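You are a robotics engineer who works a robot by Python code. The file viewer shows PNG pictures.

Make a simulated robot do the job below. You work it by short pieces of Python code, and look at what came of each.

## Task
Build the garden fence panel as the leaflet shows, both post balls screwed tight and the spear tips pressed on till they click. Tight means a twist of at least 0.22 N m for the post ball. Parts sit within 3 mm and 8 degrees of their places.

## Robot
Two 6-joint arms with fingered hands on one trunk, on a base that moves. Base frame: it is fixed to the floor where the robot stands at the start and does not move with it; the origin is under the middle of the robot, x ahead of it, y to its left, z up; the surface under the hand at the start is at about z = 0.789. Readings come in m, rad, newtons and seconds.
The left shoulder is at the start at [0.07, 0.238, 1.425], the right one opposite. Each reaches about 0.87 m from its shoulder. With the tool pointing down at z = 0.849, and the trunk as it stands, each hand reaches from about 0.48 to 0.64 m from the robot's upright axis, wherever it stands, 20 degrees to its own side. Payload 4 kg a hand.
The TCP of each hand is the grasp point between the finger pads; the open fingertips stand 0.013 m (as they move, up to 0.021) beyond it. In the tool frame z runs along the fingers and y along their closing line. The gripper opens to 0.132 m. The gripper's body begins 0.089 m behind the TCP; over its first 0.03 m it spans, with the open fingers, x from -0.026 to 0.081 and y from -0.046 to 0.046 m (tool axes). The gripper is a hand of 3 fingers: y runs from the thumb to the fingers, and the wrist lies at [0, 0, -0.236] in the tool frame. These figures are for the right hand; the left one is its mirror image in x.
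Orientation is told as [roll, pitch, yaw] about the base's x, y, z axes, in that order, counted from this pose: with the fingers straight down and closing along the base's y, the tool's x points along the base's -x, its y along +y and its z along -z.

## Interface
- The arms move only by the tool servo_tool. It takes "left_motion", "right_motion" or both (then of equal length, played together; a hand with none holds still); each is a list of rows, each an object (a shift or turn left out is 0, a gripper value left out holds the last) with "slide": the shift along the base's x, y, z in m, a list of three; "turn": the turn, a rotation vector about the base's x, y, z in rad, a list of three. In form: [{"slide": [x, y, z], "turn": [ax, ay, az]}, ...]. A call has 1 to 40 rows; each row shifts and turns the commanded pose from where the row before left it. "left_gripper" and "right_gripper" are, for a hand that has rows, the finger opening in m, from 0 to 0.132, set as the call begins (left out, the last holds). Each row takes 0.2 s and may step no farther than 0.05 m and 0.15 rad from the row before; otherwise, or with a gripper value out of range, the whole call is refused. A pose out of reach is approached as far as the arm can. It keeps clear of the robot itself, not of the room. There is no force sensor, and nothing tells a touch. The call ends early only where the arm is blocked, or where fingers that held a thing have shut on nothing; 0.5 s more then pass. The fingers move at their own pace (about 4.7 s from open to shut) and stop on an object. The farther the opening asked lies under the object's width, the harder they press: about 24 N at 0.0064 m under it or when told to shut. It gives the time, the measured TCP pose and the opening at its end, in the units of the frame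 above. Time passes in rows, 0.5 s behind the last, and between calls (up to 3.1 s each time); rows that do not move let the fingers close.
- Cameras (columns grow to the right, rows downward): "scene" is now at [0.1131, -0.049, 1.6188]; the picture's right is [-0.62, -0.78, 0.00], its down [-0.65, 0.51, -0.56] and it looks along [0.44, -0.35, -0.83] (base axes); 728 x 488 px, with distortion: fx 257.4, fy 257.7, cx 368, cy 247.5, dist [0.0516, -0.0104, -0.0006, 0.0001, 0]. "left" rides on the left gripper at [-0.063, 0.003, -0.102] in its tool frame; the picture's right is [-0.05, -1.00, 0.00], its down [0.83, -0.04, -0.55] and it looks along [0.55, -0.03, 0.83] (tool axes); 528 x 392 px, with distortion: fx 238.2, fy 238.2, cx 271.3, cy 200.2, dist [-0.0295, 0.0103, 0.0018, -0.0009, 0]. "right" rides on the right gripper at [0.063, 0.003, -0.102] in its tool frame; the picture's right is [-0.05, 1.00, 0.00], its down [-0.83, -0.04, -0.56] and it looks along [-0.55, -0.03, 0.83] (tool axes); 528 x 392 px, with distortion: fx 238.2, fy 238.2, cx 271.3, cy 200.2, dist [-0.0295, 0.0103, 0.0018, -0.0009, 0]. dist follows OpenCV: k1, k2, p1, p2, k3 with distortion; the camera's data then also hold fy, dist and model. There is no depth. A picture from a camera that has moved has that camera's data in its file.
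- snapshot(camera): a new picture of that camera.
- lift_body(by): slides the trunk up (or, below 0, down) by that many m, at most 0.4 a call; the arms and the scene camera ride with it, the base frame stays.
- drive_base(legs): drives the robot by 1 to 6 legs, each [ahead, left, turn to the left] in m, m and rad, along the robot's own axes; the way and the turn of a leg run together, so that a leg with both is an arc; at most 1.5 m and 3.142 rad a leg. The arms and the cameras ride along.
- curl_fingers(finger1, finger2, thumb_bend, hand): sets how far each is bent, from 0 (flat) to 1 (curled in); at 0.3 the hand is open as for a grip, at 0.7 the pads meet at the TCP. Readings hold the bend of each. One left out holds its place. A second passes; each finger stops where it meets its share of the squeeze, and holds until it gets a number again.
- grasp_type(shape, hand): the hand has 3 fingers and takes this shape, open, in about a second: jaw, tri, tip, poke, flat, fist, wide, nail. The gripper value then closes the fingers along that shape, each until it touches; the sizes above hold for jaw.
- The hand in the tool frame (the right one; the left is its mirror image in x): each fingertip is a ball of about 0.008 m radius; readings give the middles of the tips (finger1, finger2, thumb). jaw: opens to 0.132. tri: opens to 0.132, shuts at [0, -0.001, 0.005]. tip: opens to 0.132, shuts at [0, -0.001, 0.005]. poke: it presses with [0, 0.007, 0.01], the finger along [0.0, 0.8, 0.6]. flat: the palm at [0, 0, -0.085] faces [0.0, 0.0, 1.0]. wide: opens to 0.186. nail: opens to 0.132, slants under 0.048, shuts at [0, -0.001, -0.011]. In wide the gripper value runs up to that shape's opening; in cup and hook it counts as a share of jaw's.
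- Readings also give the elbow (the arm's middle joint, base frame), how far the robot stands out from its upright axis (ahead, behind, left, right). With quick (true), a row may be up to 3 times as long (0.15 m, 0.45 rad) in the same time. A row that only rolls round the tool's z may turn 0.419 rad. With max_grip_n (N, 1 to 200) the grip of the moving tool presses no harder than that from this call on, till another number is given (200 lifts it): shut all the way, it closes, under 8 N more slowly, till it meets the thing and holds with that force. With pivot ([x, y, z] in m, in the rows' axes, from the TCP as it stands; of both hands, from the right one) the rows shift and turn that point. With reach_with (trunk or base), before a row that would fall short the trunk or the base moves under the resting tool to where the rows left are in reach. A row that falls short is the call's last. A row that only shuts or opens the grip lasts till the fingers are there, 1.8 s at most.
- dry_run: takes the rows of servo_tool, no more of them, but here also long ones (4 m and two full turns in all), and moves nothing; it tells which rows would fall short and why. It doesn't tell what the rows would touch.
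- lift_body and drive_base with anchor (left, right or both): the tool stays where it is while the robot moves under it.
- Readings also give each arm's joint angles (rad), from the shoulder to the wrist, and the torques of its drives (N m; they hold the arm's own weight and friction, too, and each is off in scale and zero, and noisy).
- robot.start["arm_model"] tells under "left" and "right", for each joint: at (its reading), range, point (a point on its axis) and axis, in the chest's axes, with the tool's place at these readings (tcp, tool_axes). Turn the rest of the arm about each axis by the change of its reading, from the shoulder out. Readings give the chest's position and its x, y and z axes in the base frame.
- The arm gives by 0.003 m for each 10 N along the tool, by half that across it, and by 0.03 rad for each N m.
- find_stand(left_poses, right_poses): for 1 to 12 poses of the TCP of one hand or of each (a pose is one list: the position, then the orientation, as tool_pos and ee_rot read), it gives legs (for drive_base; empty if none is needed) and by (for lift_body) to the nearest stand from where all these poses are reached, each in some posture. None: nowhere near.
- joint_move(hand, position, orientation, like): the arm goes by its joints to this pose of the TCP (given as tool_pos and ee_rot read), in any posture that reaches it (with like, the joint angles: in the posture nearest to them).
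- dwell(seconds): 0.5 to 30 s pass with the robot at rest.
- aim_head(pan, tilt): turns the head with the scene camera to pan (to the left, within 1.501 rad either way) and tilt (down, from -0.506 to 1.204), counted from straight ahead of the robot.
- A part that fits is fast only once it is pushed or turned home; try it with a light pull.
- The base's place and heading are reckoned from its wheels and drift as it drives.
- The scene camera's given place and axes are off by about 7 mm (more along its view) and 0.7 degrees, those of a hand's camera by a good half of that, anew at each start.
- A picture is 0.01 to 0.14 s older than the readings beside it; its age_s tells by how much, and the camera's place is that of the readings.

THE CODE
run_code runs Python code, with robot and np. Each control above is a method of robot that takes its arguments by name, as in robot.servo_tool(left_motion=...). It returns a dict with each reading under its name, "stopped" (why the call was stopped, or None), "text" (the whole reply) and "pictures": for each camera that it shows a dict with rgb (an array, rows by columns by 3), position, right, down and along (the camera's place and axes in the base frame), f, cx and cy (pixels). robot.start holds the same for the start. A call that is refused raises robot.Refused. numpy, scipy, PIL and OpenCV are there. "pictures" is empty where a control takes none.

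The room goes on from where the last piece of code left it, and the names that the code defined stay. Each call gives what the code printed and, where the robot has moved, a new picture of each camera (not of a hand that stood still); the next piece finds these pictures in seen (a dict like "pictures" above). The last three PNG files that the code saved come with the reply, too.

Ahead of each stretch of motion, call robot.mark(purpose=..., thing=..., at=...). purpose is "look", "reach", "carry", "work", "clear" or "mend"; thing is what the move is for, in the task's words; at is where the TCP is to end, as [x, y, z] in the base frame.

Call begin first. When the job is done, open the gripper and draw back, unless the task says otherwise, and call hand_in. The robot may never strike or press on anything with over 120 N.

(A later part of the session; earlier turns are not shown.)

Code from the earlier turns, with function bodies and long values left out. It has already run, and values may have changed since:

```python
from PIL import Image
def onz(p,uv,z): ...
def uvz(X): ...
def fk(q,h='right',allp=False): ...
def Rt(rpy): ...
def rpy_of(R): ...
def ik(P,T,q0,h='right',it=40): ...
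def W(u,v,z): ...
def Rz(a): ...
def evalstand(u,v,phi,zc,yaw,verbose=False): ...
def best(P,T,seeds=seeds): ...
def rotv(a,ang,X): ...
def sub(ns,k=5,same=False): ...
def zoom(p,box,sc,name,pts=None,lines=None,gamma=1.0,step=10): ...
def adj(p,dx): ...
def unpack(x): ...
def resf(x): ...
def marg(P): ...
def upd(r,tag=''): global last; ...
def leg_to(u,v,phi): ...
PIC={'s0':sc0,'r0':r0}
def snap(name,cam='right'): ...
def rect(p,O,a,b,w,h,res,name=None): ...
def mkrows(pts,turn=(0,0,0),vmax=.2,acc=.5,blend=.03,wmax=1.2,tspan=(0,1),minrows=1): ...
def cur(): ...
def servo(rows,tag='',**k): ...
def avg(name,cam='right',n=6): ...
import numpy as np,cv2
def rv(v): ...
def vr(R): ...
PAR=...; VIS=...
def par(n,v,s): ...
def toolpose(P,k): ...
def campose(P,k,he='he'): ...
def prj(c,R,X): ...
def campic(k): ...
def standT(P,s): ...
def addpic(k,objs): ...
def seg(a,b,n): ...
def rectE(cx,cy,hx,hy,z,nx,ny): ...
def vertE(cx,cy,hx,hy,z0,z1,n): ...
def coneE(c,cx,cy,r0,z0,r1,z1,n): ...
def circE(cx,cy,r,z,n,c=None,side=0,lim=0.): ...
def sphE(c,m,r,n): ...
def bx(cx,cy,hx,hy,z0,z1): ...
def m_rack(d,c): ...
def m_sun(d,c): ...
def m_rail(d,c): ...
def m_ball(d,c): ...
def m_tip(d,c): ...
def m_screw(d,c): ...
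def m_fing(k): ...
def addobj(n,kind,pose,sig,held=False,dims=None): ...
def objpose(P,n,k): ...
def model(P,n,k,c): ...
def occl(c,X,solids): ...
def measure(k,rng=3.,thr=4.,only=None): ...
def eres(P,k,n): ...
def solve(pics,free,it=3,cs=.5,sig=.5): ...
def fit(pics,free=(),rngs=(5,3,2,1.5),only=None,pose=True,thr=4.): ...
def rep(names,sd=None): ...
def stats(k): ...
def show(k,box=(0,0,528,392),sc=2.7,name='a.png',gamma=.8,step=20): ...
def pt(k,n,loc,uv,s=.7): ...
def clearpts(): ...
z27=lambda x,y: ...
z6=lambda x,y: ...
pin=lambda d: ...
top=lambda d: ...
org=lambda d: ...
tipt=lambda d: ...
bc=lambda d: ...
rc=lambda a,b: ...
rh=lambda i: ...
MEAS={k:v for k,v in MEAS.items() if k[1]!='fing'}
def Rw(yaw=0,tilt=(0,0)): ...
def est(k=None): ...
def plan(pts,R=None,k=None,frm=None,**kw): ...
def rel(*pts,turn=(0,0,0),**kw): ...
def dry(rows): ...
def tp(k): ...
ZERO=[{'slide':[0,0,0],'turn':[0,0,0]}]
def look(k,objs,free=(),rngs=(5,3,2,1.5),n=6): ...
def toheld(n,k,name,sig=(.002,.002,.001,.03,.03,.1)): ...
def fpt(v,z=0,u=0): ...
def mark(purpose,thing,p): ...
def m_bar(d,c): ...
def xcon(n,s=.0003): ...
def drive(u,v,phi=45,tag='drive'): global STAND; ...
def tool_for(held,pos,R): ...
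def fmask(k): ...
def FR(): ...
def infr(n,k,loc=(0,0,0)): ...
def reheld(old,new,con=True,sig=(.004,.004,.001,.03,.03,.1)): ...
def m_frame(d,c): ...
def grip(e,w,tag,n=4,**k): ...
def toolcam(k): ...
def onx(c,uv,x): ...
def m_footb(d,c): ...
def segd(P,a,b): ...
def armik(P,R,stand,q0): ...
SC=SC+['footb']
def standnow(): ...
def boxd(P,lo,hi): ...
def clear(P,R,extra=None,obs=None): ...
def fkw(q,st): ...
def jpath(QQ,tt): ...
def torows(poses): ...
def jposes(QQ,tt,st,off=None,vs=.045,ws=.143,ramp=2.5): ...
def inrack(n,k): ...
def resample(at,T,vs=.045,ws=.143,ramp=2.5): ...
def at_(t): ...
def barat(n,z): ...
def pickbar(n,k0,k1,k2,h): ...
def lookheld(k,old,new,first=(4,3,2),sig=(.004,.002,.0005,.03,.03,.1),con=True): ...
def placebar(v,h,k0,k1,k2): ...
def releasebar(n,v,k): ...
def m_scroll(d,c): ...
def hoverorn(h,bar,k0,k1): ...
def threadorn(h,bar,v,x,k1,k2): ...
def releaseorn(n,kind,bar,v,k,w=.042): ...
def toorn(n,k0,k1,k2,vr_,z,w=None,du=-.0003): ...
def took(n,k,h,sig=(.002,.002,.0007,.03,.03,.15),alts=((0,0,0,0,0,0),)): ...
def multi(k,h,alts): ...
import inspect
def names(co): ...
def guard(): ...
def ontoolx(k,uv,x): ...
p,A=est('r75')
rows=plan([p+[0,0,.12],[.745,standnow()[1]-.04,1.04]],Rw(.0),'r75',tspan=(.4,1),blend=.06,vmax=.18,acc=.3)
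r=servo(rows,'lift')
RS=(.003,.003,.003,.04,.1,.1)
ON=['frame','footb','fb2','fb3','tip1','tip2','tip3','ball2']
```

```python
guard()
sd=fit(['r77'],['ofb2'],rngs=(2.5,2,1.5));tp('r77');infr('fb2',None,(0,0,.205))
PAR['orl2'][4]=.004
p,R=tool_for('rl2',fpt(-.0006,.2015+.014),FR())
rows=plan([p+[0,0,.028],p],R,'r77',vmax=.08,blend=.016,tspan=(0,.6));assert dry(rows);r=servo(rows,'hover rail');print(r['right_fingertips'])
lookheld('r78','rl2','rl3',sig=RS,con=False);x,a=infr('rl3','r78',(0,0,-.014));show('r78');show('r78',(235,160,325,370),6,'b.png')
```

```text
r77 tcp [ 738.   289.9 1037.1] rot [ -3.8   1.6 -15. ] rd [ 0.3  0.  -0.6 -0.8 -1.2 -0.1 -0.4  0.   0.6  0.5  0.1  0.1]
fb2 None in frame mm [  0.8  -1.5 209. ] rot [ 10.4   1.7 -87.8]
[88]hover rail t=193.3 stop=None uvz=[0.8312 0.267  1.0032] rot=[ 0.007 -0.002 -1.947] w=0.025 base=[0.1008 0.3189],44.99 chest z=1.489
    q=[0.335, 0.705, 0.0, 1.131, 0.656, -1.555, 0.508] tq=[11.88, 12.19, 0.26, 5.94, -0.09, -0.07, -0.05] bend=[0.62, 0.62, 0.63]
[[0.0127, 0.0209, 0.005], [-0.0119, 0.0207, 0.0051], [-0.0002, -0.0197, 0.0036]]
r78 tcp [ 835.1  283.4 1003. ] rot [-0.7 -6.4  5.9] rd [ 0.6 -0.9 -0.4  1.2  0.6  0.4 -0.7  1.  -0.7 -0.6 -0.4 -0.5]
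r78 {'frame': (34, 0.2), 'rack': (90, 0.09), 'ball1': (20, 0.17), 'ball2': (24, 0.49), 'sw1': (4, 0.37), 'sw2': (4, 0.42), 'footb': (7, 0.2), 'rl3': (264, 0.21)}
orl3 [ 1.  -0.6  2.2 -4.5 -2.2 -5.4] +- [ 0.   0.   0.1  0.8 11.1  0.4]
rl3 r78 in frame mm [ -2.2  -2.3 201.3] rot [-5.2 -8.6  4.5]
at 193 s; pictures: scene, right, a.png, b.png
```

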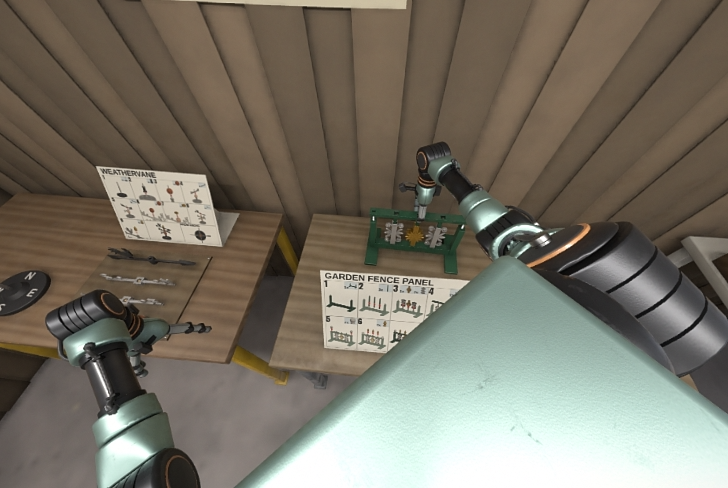

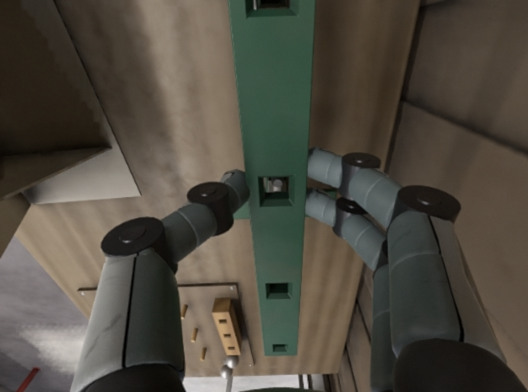

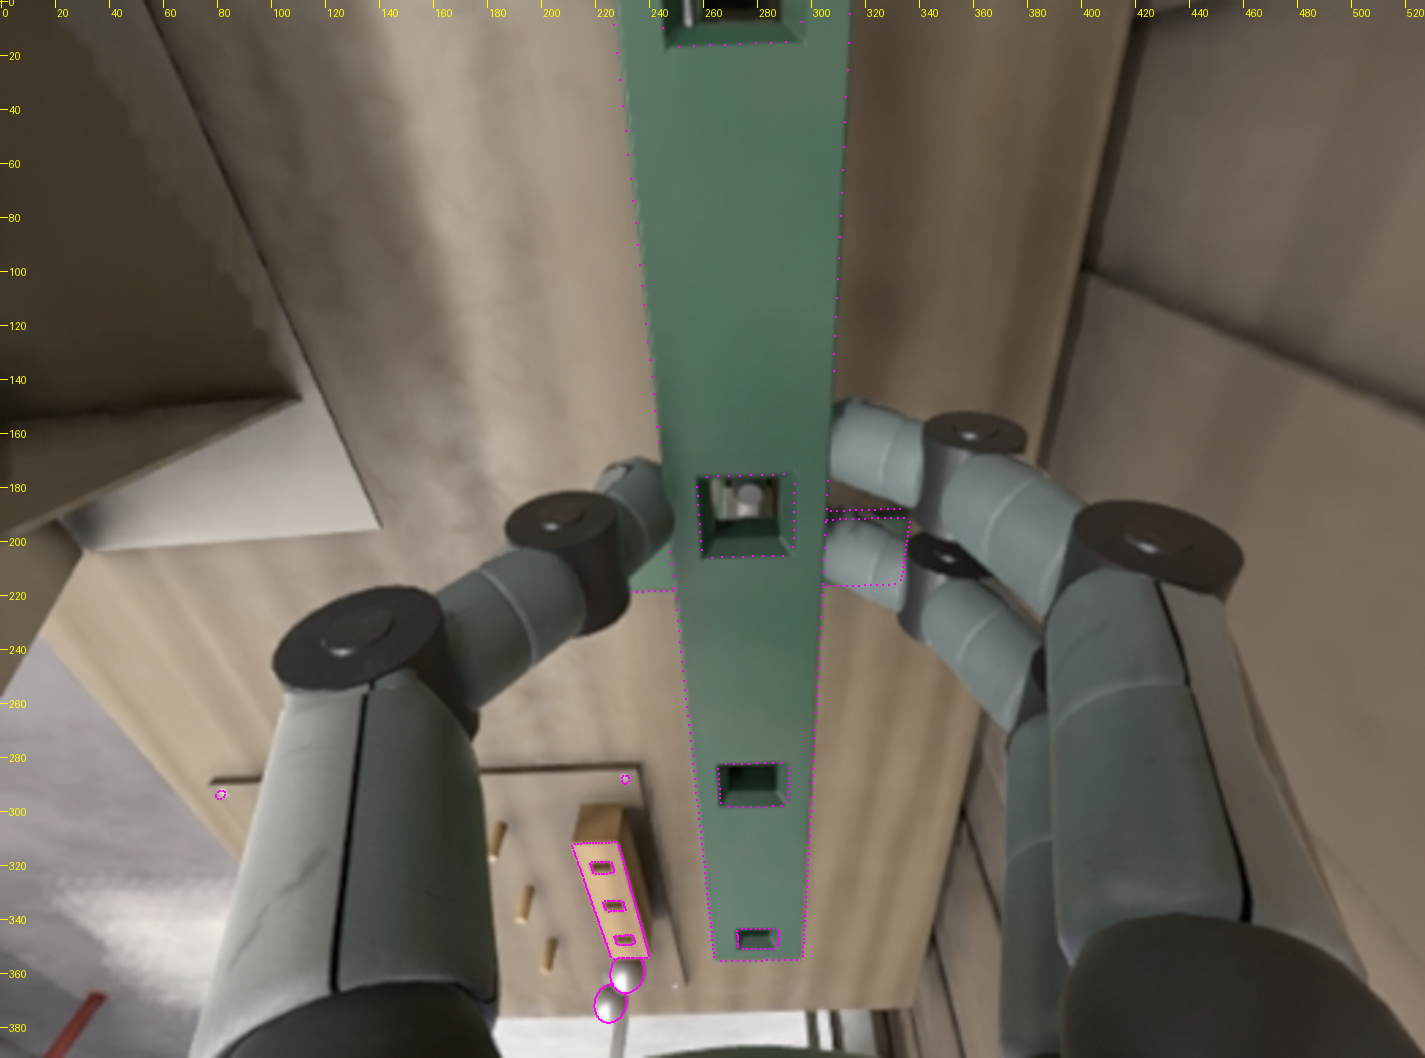

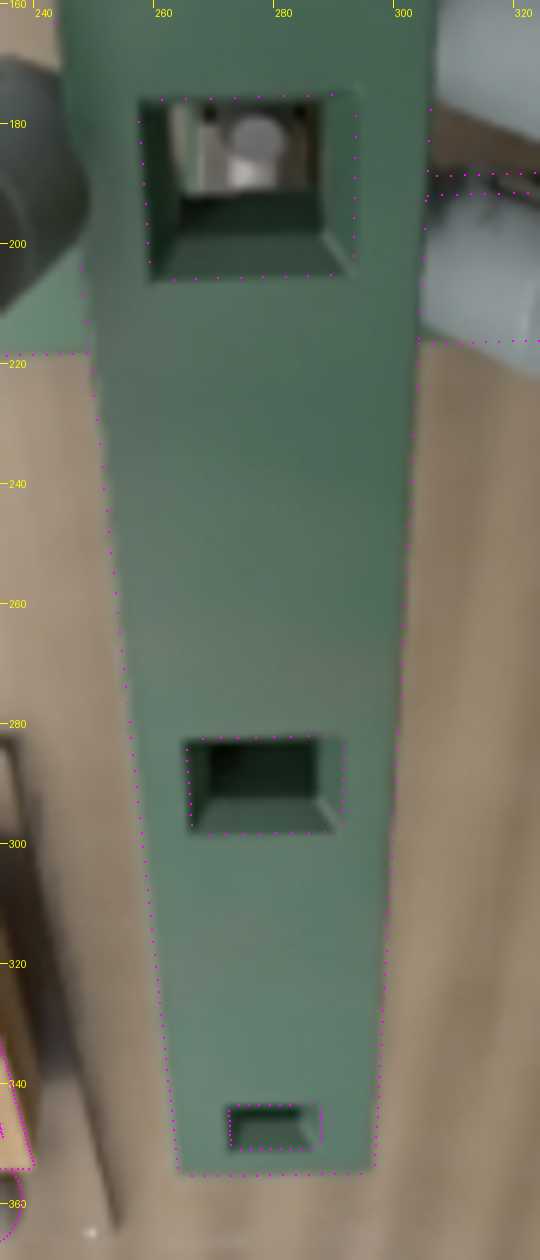

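```python
def tofr(X): f_,F_=objpose(PAR,'frame',None);return F_.T@(X-f_)
X=onz(campic('r78'),(277.2,182.0),fpt(0,.2087)[2]);print(tofr(X)*1000)
pr,Rr=objpose(PAR,'rl3','r78');print(Rr.T@(X-pr)*1000)
for v_ in(-.16,-.08,0,.08,.16): infr('rl3','r78',(0,v_,-.014))
```

```text
[ -1.6094  -0.5017 208.7   ]
[ 0.6643  1.7494 -6.6142]
rl3 r78 in frame mm [  -1.5 -162.3  202.2] rot [-5.2 -8.6  4.5]
rl3 r78 in frame mm [ -1.8 -82.3 201.7] rot [-5.2 -8.6  4.5]
rl3 r78 in frame mm [ -2.2  -2.3 201.3] rot [-5.2 -8.6  4.5]
rl3 r78 in frame mm [ -2.6  77.7 200.9] rot [-5.2 -8.6  4.5]
rl3 r78 in frame mm [ -2.9 157.7 200.5] rot [-5.2 -8.6  4.5]
at 193 s; pictures: none, as the robot has not moved
```

```python
guard()
rows=rel([.0014,.0017,-.002],[.0014,.0017,-.0125],turn=(.004,0,-.003),vmax=.02,blend=.002);assert dry(rows);r=servo(rows,'rail on bars');print(r['right_fingertips'])
lookheld('r79','rl3','rl4',sig=RS,con=False)
for v_ in(-.16,0,.16): x,a=infr('rl4','r79',(0,v_,-.014))
show('r79',(215,150,345,370),6,'b.png')
```

```text
[89]rail on bars t=194.4 stop=None uvz=[0.8318 0.2691 0.9915] rot=[ 0.007 -0.002 -1.947] w=0.025 base=[0.1008 0.3189],44.99 chest z=1.489
    q=[0.353, 0.681, 0.0, 1.086, 0.63, -1.529, 0.489] tq=[11.85, 11.89, 0.19, 5.83, -0.06, 0.03, -0.09] bend=[0.62, 0.62, 0.63]
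[[0.0127, 0.0209, 0.005], [-0.0119, 0.0207, 0.0051], [-0.0002, -0.0197, 0.0036]]
r79 tcp [835.8 286.2 991.2] rot [-0.6 -6.1  6.7] rd [ 0.5 -0.  -0.5  1.2  0.9  0.7 -0.6  0.  -0.2 -1.1 -1.3 -0.7]
r79 {'frame': (37, 0.21), 'rack': (92, 0.08), 'ball1': (22, 0.21), 'ball2': (22, 0.33), 'sw1': (3, 0.15), 'sw2': (3, 0.49), 'fb1': (6, 0.62), 'footb': (7, 0.17), 'fb2': (5, 0.33), 'rl4': (264, 0.19)}
orl4 [ 1.  -0.6  2.2 -5.3 -3.6 -5.2] +- [ 0.   0.   0.1  0.8 11.3  0.4]
rl4 r79 in frame mm [  -0.5 -159.5  190.5] rot [-5.9 -9.7  5.5]
rl4 r79 in frame mm [ -1.4   0.5 189.5] rot [-5.9 -9.7  5.5]
rl4 r79 in frame mm [ -2.3 160.5 188.6] rot [-5.9 -9.7  5.5]
at 194 s; pictures: scene, right, b.png
```

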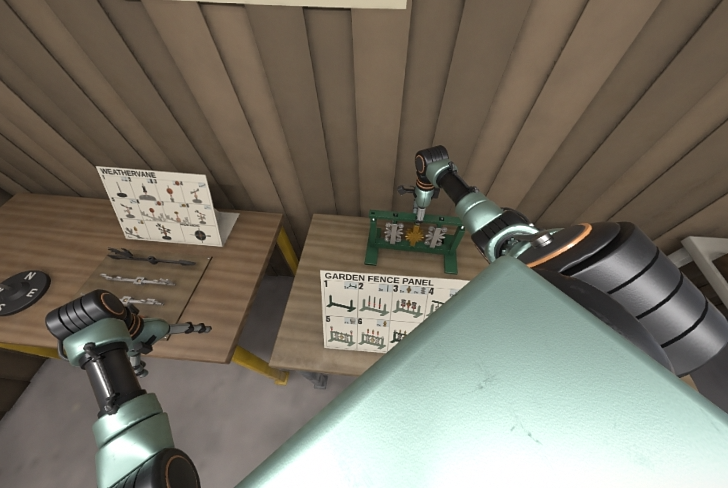

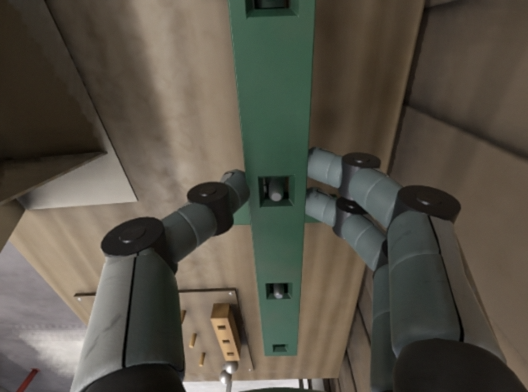

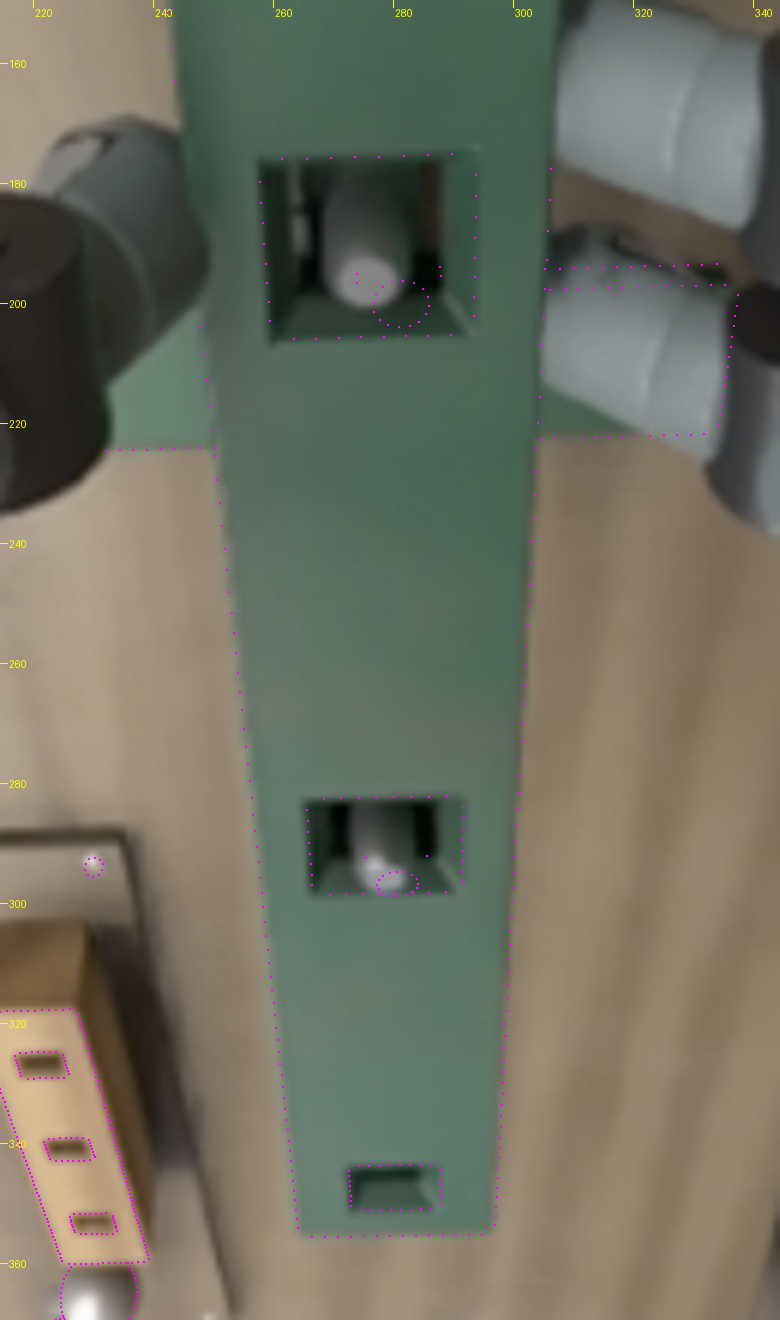

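```python
guard()
rows=rel([.0015,-.0002,-.0005],turn=(.003,0,-.005))+rel([0,0,-.0235],vmax=.025);assert dry(rows);r=servo(rows,'rail on posts');print(r['right_fingertips'])
PAR['ofb2']=np.r_[fpt(0,.0036)-[0,0,PAR['z0'][0]],0,0,0]
lookheld('r80','rl4','rl5',sig=RS,con=False)
for v_ in(-.16,0,.16): x,a=infr('rl5','r80',(0,v_,-.014))
show('r80',(215,150,345,370),6,'b.png')
```

```text
[90]rail on posts t=195.9 stop=None uvz=[0.8332 0.2695 0.9681] rot=[-0.001  0.008 -1.952] w=0.0252 base=[0.1008 0.3189],44.99 chest z=1.489
    q=[0.375, 0.651, 0.0, 0.988, 0.609, -1.461, 0.452] tq=[11.75, 12.09, 0.26, 6.83, 0.13, 0.36, -0.01] bend=[0.62, 0.63, 0.63]
[[0.0127, 0.0209, 0.005], [-0.0119, 0.0207, 0.0051], [-0.0002, -0.0197, 0.0036]]
r80 tcp [838.2 286.  967.6] rot [ 9.5 -0.4 -3.3] rd [-0.5 -1.5 -0.9  1.4 -1.3 -1.2  0.6  1.7  1.   0.3 -0.8  1.2]
r80 {'frame': (43, 0.21), 'rack': (100, 0.08), 'ball1': (19, 0.22), 'ball2': (7, 0.12), 'sw1': (4, 0.34), 'sw2': (4, 0.54), 'fb1': (52, 0.13), 'footb': (4, 0.17), 'fb2': (46, 0.26), 'fb3': (7, 0.66), 'rl5': (245, 0.18)}
orl5 [ 0.7 -0.6  2.5 -7.7 -6.6  0.5] +- [ 0.   0.   0.1  1.  11.5  0.4]
rl5 r80 in frame mm [   0.9 -159.6  165.9] rot [ 1.9 -7.   1.2]
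rl5 r80 in frame mm [  0.7   0.4 166.2] rot [ 1.9 -7.   1.2]
rl5 r80 in frame mm [  0.5 160.4 166.5] rot [ 1.9 -7.   1.2]
at 196 s; pictures: scene, right, b.png
```

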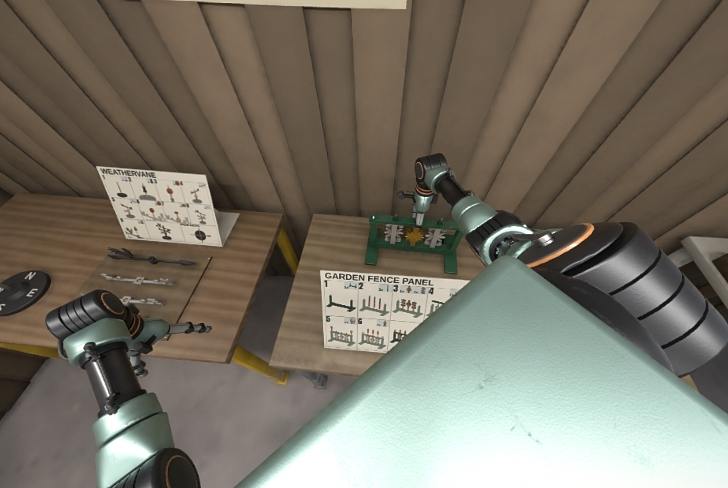

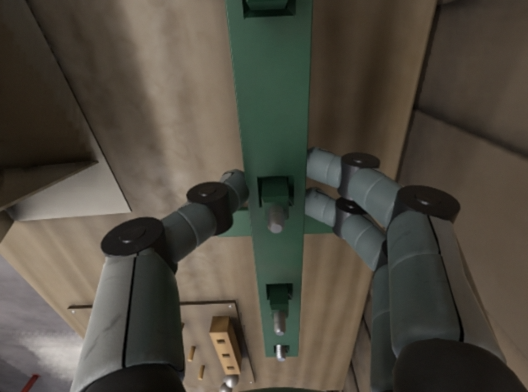

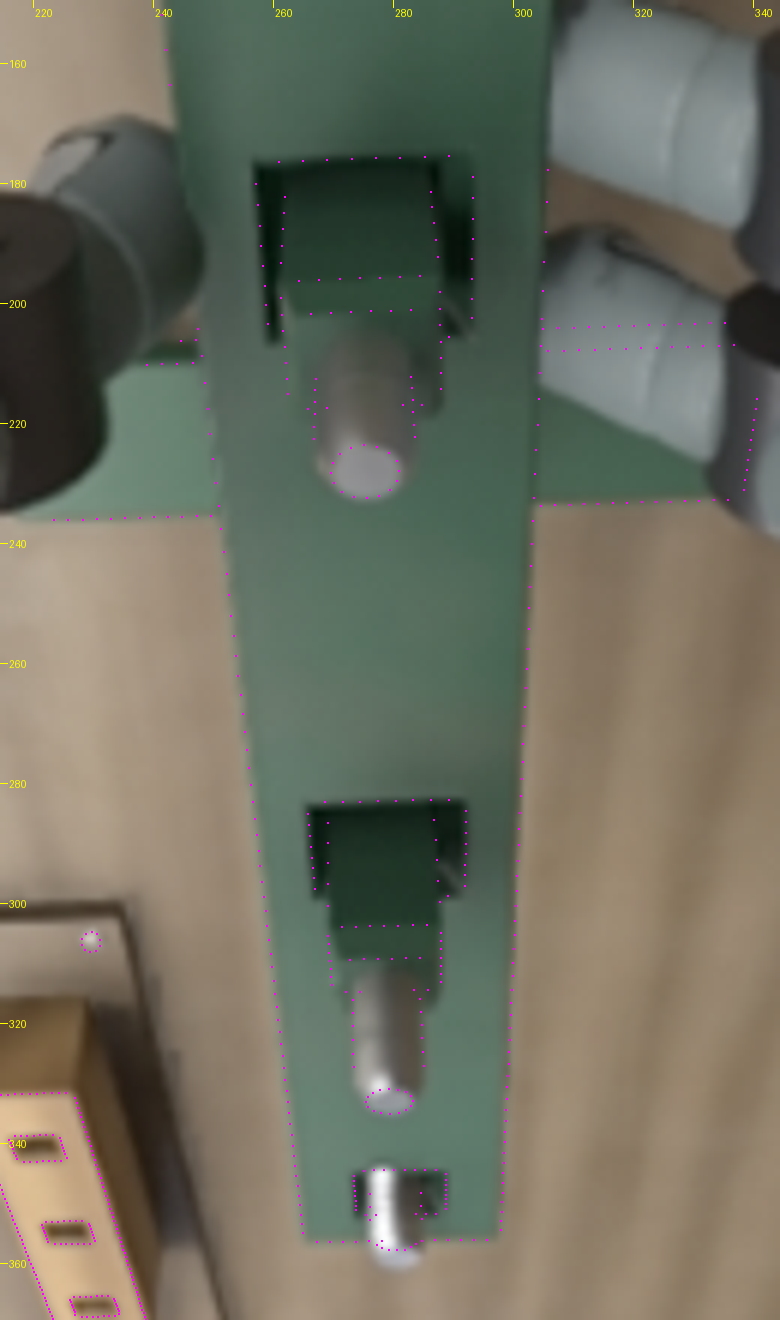

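```python
guard()
mark('clear','top rail',est()[0]+[-.1,0,.06])
r=servo(ZERO,'open',right_gripper=.05)
addobj('frl','rail',np.r_[fpt(0,.1795)-[0,0,PAR['z0'][0]],0,0,PAR['oframe'][5]],[.001,.001,.002,.01,.02,.01],dims='drail');SC.append('frl')
for b_,v_ in (('fb1',-.08),('fb2',0),('fb3',.08)):
    PAR['o'+b_]=np.r_[fpt(v_,.0036)-[0,0,PAR['z0'][0]],0,0,0]
avg('r81',n=4);look('r81',SC+['fing'],['ofrl'],rngs=(3,2.5,2,1.5))
for v_ in(-.16,0,.16): x,a=infr('frl',None,(0,v_,-.014))
show('r81',(215,150,345,370),6,'b.png')
def tq(n=20):
    s=[robot.snapshot(camera='right') for _ in range(n)];T=np.array([a['right_joint torques'] for a in s]);print('t',s[0]['t'],s[-1]['t'],'tq',np.round(T.mean(0),3),'sd',np.round(T.std(0),3));return T.mean(0)
try: tq()
except Exception as ex: print(repr(ex),robot.snapshot(camera='right').keys())
avg('l81','left');avg('s81','scene')
zoom(PIC['l2'],(0,0,528,392),3,'a.png',step=50)
```

```text
[91]open t=197.1 stop=None uvz=[0.8331 0.2696 0.9677] rot=[ 0.001  0.008 -1.954] w=0.0497 base=[0.1008 0.3189],44.99 chest z=1.4888
    q=[0.375, 0.649, 0.0, 0.986, 0.609, -1.459, 0.452] tq=[9.99, 11.32, 0.29, 5.3, -0.08, -0.01, -0.07] bend=[0.55, 0.55, 0.55]
r81 tcp [838.1 286.1 967.2] rot [ 9.2 -1.9 -4.4] rd [-0.5 -1.5 -0.8  1.1 -0.8 -0.7  0.6  1.8  1.   0.1 -0.9  0.8]
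r81 {'frame': (75, 0.17), 'rack': (102, 0.07), 'ball1': (21, 0.23), 'ball2': (6, 0.21), 'sw1': (3, 0.42), 'sw2': (5, 0.49), 'fb1': (57, 0.21), 'footb': (19, 0.09), 'fb2': (59, 0.19), 'fb3': (8, 0.38), 'frl': (263, 0.22), 'fing': (56, 0.42)}
ofrl [838.9 285.5 179.8  -1.6  -9.7  -0.6] +- [ 0.   0.1  0.2  1.  11.1  0.5]
frl None in frame mm [   1.2 -159.6  166. ] rot [-1.6 -9.7  3.5]
frl None in frame mm [  0.6   0.4 165.8] rot [-1.6 -9.7  3.5]
frl None in frame mm [  0.1 160.4 165.5] rot [-1.6 -9.7  3.5]
KeyError('right_joint torques') dict_keys(['stopped', 'text', 'taken', 'pictures'])
at 197 s; pictures: scene, right, b.png, a.png
```

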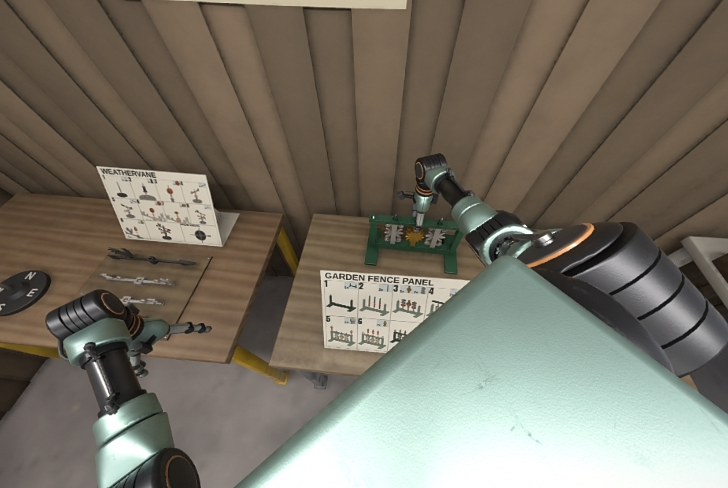

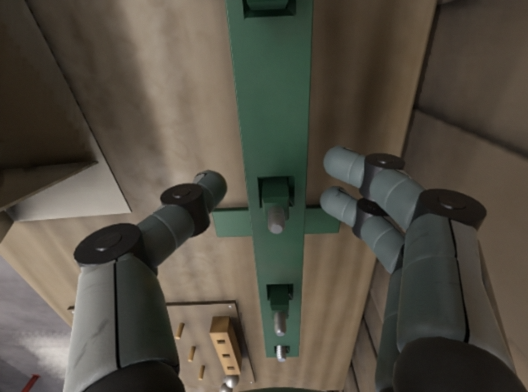

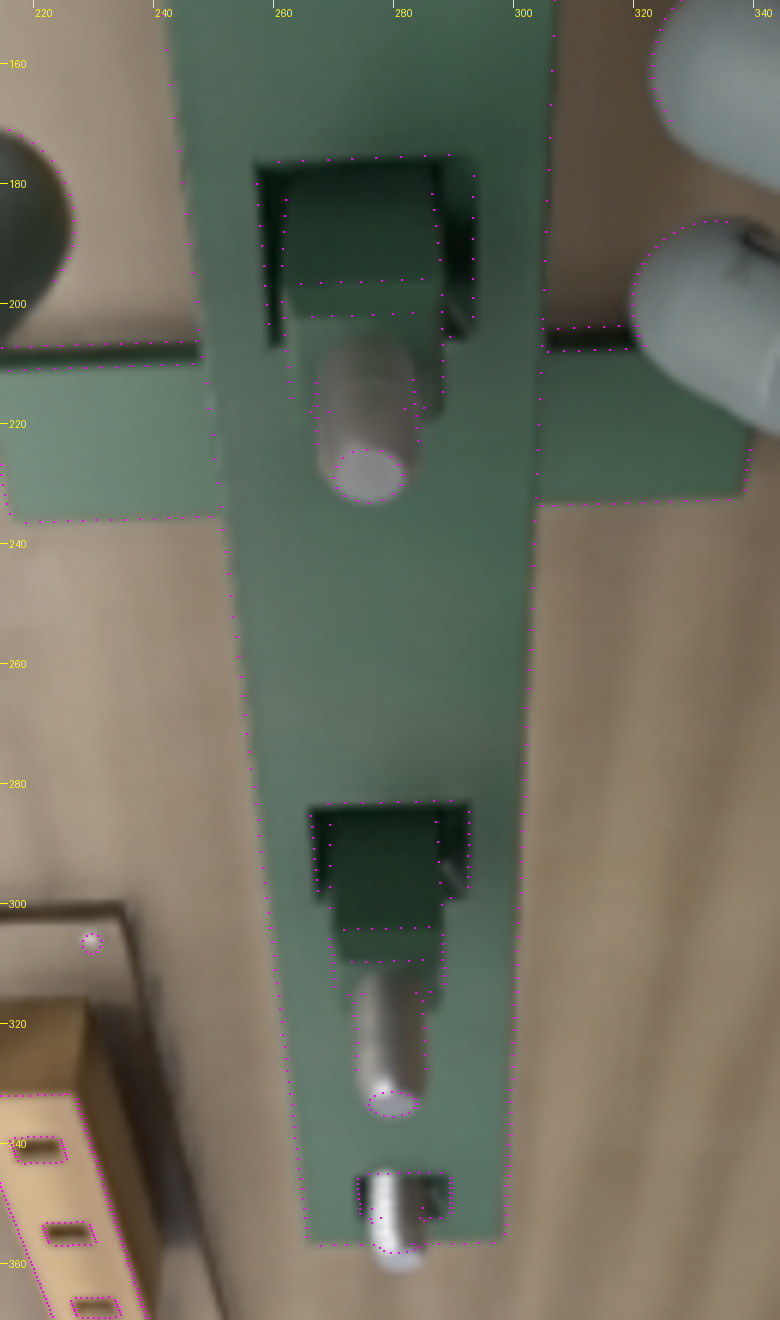

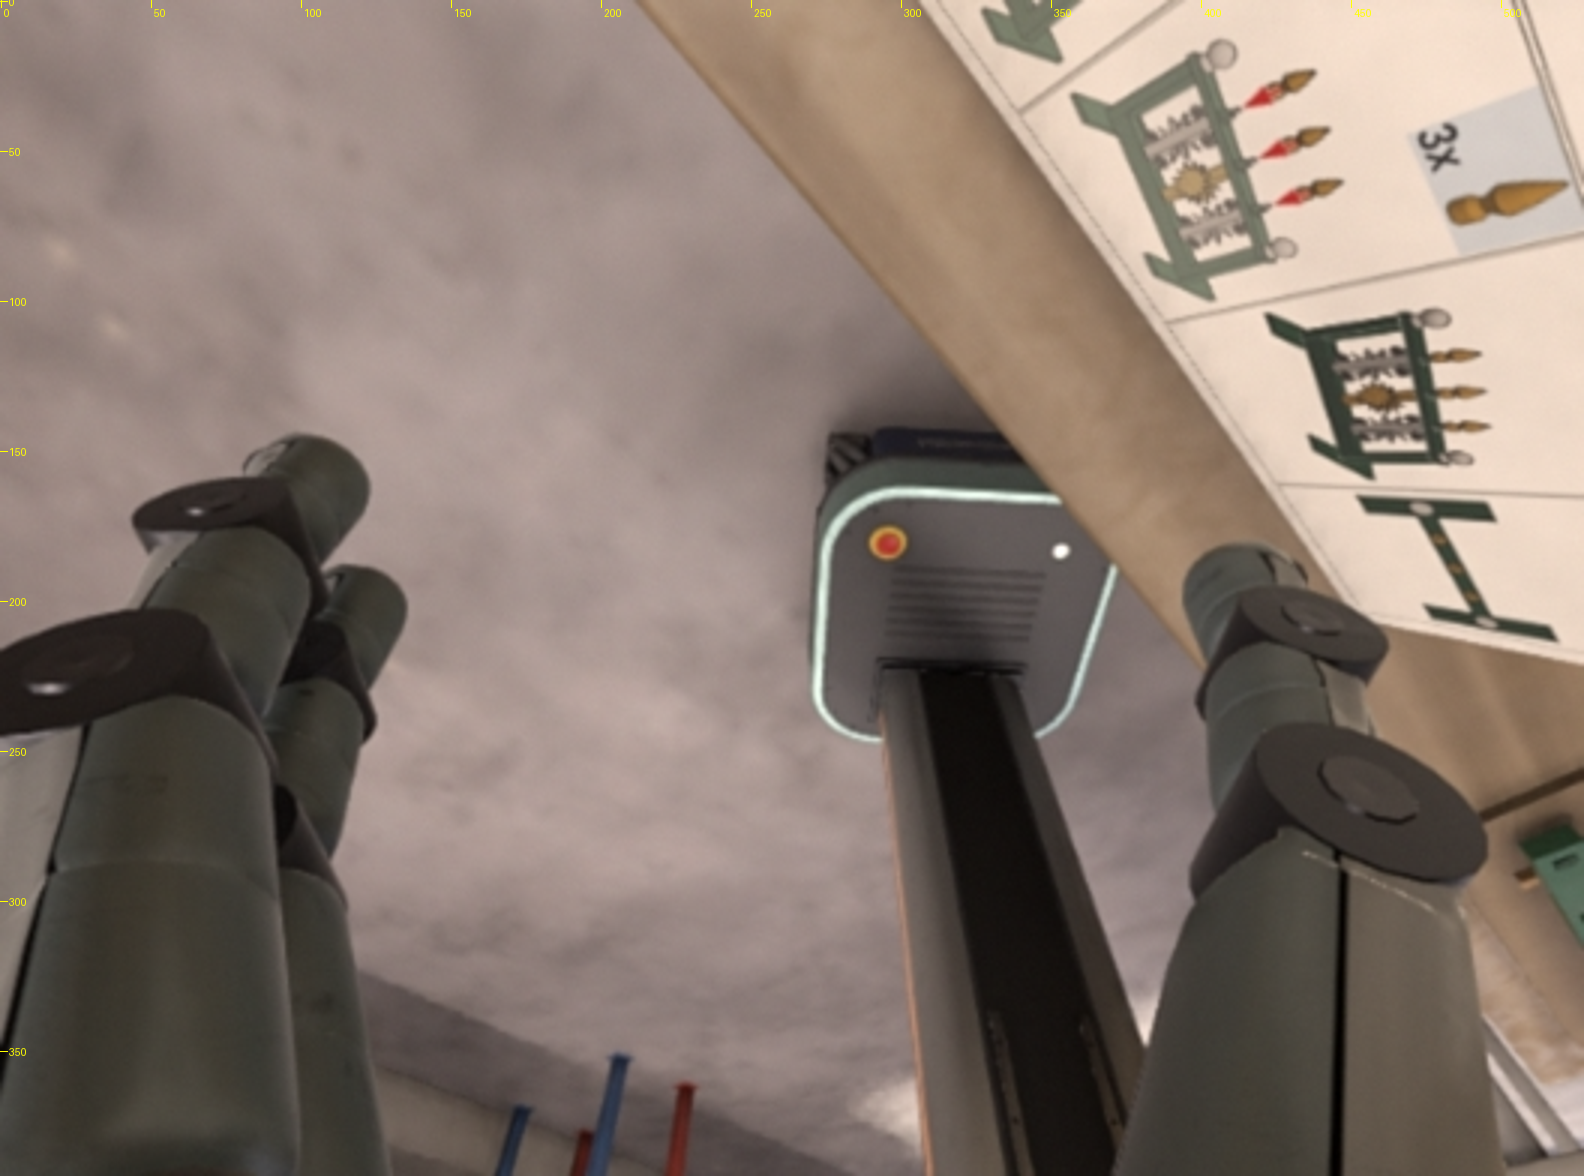

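```python
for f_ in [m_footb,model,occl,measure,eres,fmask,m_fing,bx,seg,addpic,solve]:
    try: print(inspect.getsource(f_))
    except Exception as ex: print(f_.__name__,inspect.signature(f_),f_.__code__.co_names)
o=m_tip(PAR['dtip'],np.array([.05,0,.15]));print(type(o),len(o),[type(a) for a in o],[np.shape(b) for b in o[0]],o[1]);print(o[0][0][:2] if not isinstance(o[0][0],tuple) else [a[:2] for a in o[0][0]])
o=m_ball(PAR['dball'],np.array([.05,0,.15]));print([np.shape(b) for b in o[0]],o[1])
ims=[]
for k,n in [('r26','ball1'),('r25','ball1'),('r64','ball1'),('r73','ball2'),('r0','ball2'),('r38','ball1'),('r24','ball1'),('r3','ball2')]:
    cc=objpose(PAR,n,None)[0]+[0,0,.02];cp=campic(k);dd=cc-cp['position'];dd/=np.linalg.norm(dd);ax_=np.cross(dd,[0,0,1]);ax_/=np.linalg.norm(ax_);ay=np.cross(dd,ax_);print(k,np.degrees(np.arcsin(dd[2])))
    im=rect(cp,cc-.03*ax_-.035*ay,ax_,ay,.06,.07,.00016);ims.append(Image.fromarray((255*(im/255.)**.8).astype(np.uint8)))
W_=Image.new('RGB',(4*376,2*438))
for j,i in enumerate(ims): W_.paste(i,(j%4*376,j//4*438))
W_.save('a.png')
```

```text
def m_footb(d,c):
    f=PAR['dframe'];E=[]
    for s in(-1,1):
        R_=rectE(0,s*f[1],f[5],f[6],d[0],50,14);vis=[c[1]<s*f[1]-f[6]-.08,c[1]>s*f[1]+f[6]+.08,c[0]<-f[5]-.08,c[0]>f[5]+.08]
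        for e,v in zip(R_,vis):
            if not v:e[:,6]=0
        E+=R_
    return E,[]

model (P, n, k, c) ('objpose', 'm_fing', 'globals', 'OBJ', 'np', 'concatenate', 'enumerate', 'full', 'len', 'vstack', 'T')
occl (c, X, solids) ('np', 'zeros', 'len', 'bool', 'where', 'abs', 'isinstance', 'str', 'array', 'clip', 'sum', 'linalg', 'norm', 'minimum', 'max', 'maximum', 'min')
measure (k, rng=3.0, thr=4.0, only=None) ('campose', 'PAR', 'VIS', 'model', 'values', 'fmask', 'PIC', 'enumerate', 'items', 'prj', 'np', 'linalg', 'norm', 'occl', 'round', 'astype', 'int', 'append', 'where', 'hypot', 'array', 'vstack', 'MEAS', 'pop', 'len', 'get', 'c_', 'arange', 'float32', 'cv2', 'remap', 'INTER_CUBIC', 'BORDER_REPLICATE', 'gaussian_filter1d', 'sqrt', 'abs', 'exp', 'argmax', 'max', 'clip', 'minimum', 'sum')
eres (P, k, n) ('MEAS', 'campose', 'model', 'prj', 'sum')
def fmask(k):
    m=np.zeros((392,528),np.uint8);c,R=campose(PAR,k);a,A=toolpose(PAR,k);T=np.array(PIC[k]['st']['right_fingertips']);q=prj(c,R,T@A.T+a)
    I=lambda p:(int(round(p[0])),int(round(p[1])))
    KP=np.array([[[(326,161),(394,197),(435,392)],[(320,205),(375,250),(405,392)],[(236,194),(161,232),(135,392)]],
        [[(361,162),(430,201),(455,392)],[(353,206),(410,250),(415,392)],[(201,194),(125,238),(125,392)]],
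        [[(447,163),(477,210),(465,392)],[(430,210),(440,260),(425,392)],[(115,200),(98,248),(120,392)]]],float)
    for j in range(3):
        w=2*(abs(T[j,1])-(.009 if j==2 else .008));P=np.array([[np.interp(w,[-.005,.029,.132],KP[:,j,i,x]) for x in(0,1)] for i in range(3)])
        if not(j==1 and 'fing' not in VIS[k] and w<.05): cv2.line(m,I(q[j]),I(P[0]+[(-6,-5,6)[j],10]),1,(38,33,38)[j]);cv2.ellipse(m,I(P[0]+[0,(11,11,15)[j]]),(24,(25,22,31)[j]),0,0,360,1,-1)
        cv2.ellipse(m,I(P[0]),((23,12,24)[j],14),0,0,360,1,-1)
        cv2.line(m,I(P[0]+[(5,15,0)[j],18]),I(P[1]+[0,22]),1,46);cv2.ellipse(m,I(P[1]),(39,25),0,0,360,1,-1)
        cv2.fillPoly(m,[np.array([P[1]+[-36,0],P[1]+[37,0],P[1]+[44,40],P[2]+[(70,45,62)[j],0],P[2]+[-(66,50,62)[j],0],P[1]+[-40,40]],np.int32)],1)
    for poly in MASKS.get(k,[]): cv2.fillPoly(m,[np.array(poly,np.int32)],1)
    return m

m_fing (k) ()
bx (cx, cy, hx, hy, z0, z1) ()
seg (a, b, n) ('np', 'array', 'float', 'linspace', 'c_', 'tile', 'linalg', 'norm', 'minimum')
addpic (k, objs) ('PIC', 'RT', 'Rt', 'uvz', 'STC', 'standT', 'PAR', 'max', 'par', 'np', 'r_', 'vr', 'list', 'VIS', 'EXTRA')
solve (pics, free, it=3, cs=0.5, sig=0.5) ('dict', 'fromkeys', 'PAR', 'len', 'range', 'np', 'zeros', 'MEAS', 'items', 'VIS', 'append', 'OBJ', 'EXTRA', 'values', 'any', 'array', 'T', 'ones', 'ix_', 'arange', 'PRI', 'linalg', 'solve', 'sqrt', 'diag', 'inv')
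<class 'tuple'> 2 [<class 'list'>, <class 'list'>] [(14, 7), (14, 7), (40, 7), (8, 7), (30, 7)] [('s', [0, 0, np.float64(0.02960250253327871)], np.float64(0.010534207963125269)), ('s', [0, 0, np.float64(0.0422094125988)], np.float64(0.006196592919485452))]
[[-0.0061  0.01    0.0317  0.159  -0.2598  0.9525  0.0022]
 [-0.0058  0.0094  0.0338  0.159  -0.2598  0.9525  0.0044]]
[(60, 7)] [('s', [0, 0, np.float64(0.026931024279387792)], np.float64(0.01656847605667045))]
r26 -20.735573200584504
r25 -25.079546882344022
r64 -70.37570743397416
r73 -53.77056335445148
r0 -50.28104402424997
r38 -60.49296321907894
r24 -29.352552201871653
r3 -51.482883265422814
at 197 s; pictures: a.png
```

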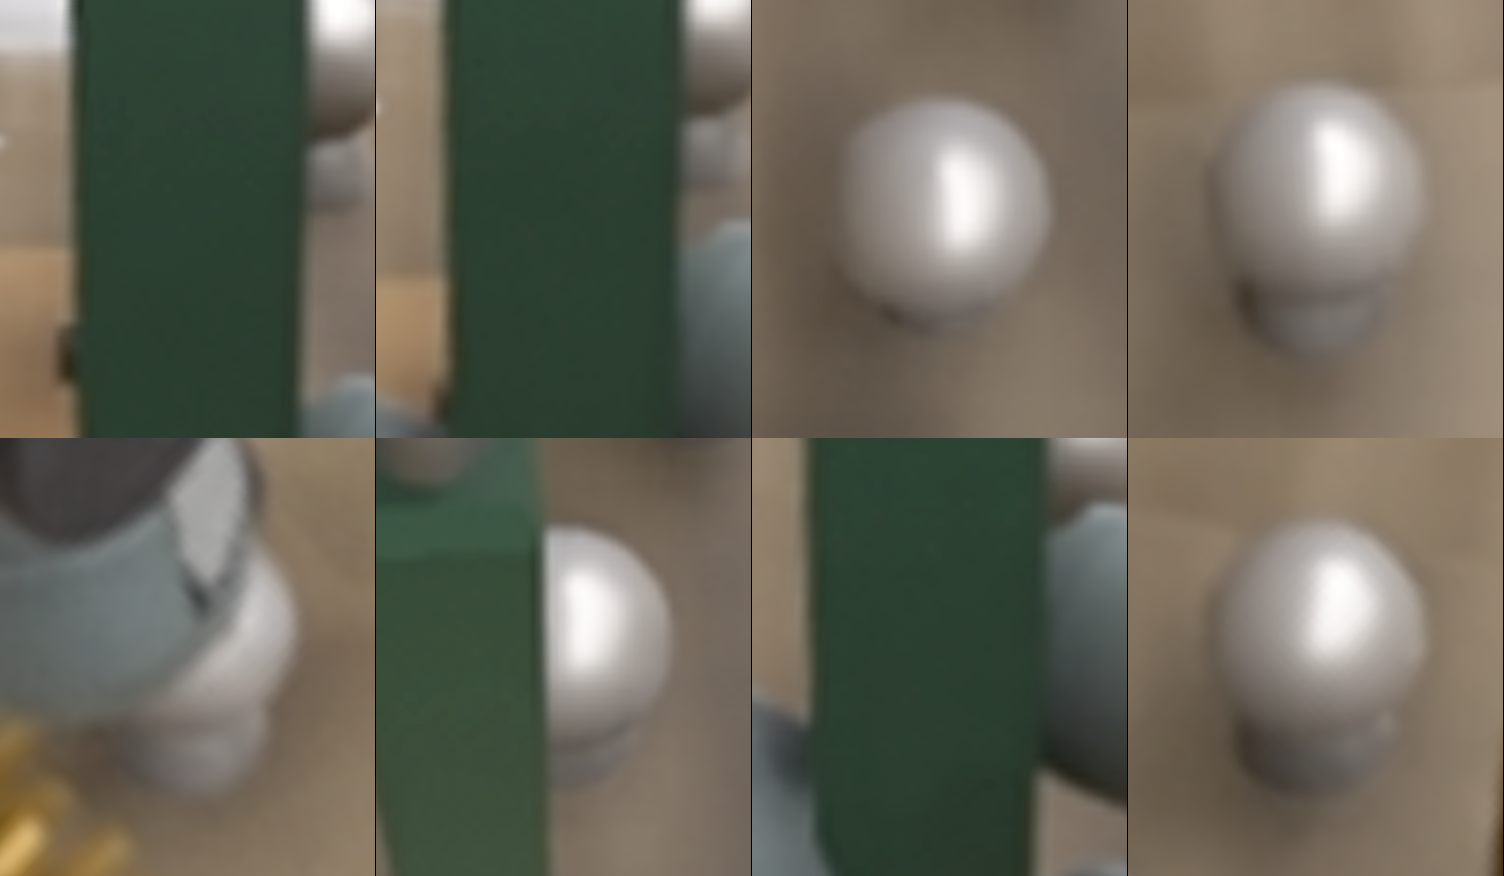

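```python
guard()
print(PAR['orack'])
p,A=est('r81');g=np.r_[PAR['oball1'][:2],.8211]
mark('reach','first post ball',g)
rows=plan([np.r_[p[:2],1.03],[.71,standnow()[1]-.07,1.03]],Rw(1.25),'r81',tspan=(.2,1),blend=.012);print(len(rows));assert dry(rows);servo(rows,'clear')
drive(.10,-.275)
look('r82',SC+['fing'],rngs=(8,6,4,3,2,1.5));show('r82')
```

```text
[ 0.716  -0.2109 -0.     -0.     -0.      0.0211]
13
[92]clear t=200.6 stop=None uvz=[0.7039 0.2418 1.0298] rot=[-0.001  0.002 -0.701] w=0.0499 base=[0.1008 0.3189],44.99 chest z=1.489
    q=[-0.23, 1.03, 0.0, 1.784, 1.0, -1.452, -0.274] tq=[4.44, 13.02, -0.03, 3.06, -0.03, 0.05, -0.04] bend=[0.55, 0.55, 0.55]
[93]drive t=204.6 stop=None uvz=[ 0.7128 -0.3397  1.0302] rot=[ 0.001  0.002 -0.693] w=0.0499 base=[ 0.1063 -0.2722],45.74 chest z=1.4886
    q=[-0.23, 1.03, 0.0, 1.784, 1.0, -1.452, -0.274] tq=[5.33, 12.21, 0.18, 2.99, -0.11, -0.14, -0.09] bend=[0.55, 0.55, 0.55]
r82 tcp [ 721.8 -327.1 1030.4] rot [   3.5    0.8 1258.9] rd [-0.7 -1.3  0.3  0.6  0.8  1.8  0.8  1.6 -0.8  0.5 -0.9 -1.7]
r82 {'rack': (230, 0.11), 'ball1': (60, 0.49), 'ball2': (60, 0.45), 'sw2': (8, 0.41), 'fing': (56, 0.27)}
at 205 s; pictures: scene, right, left, a.png
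```

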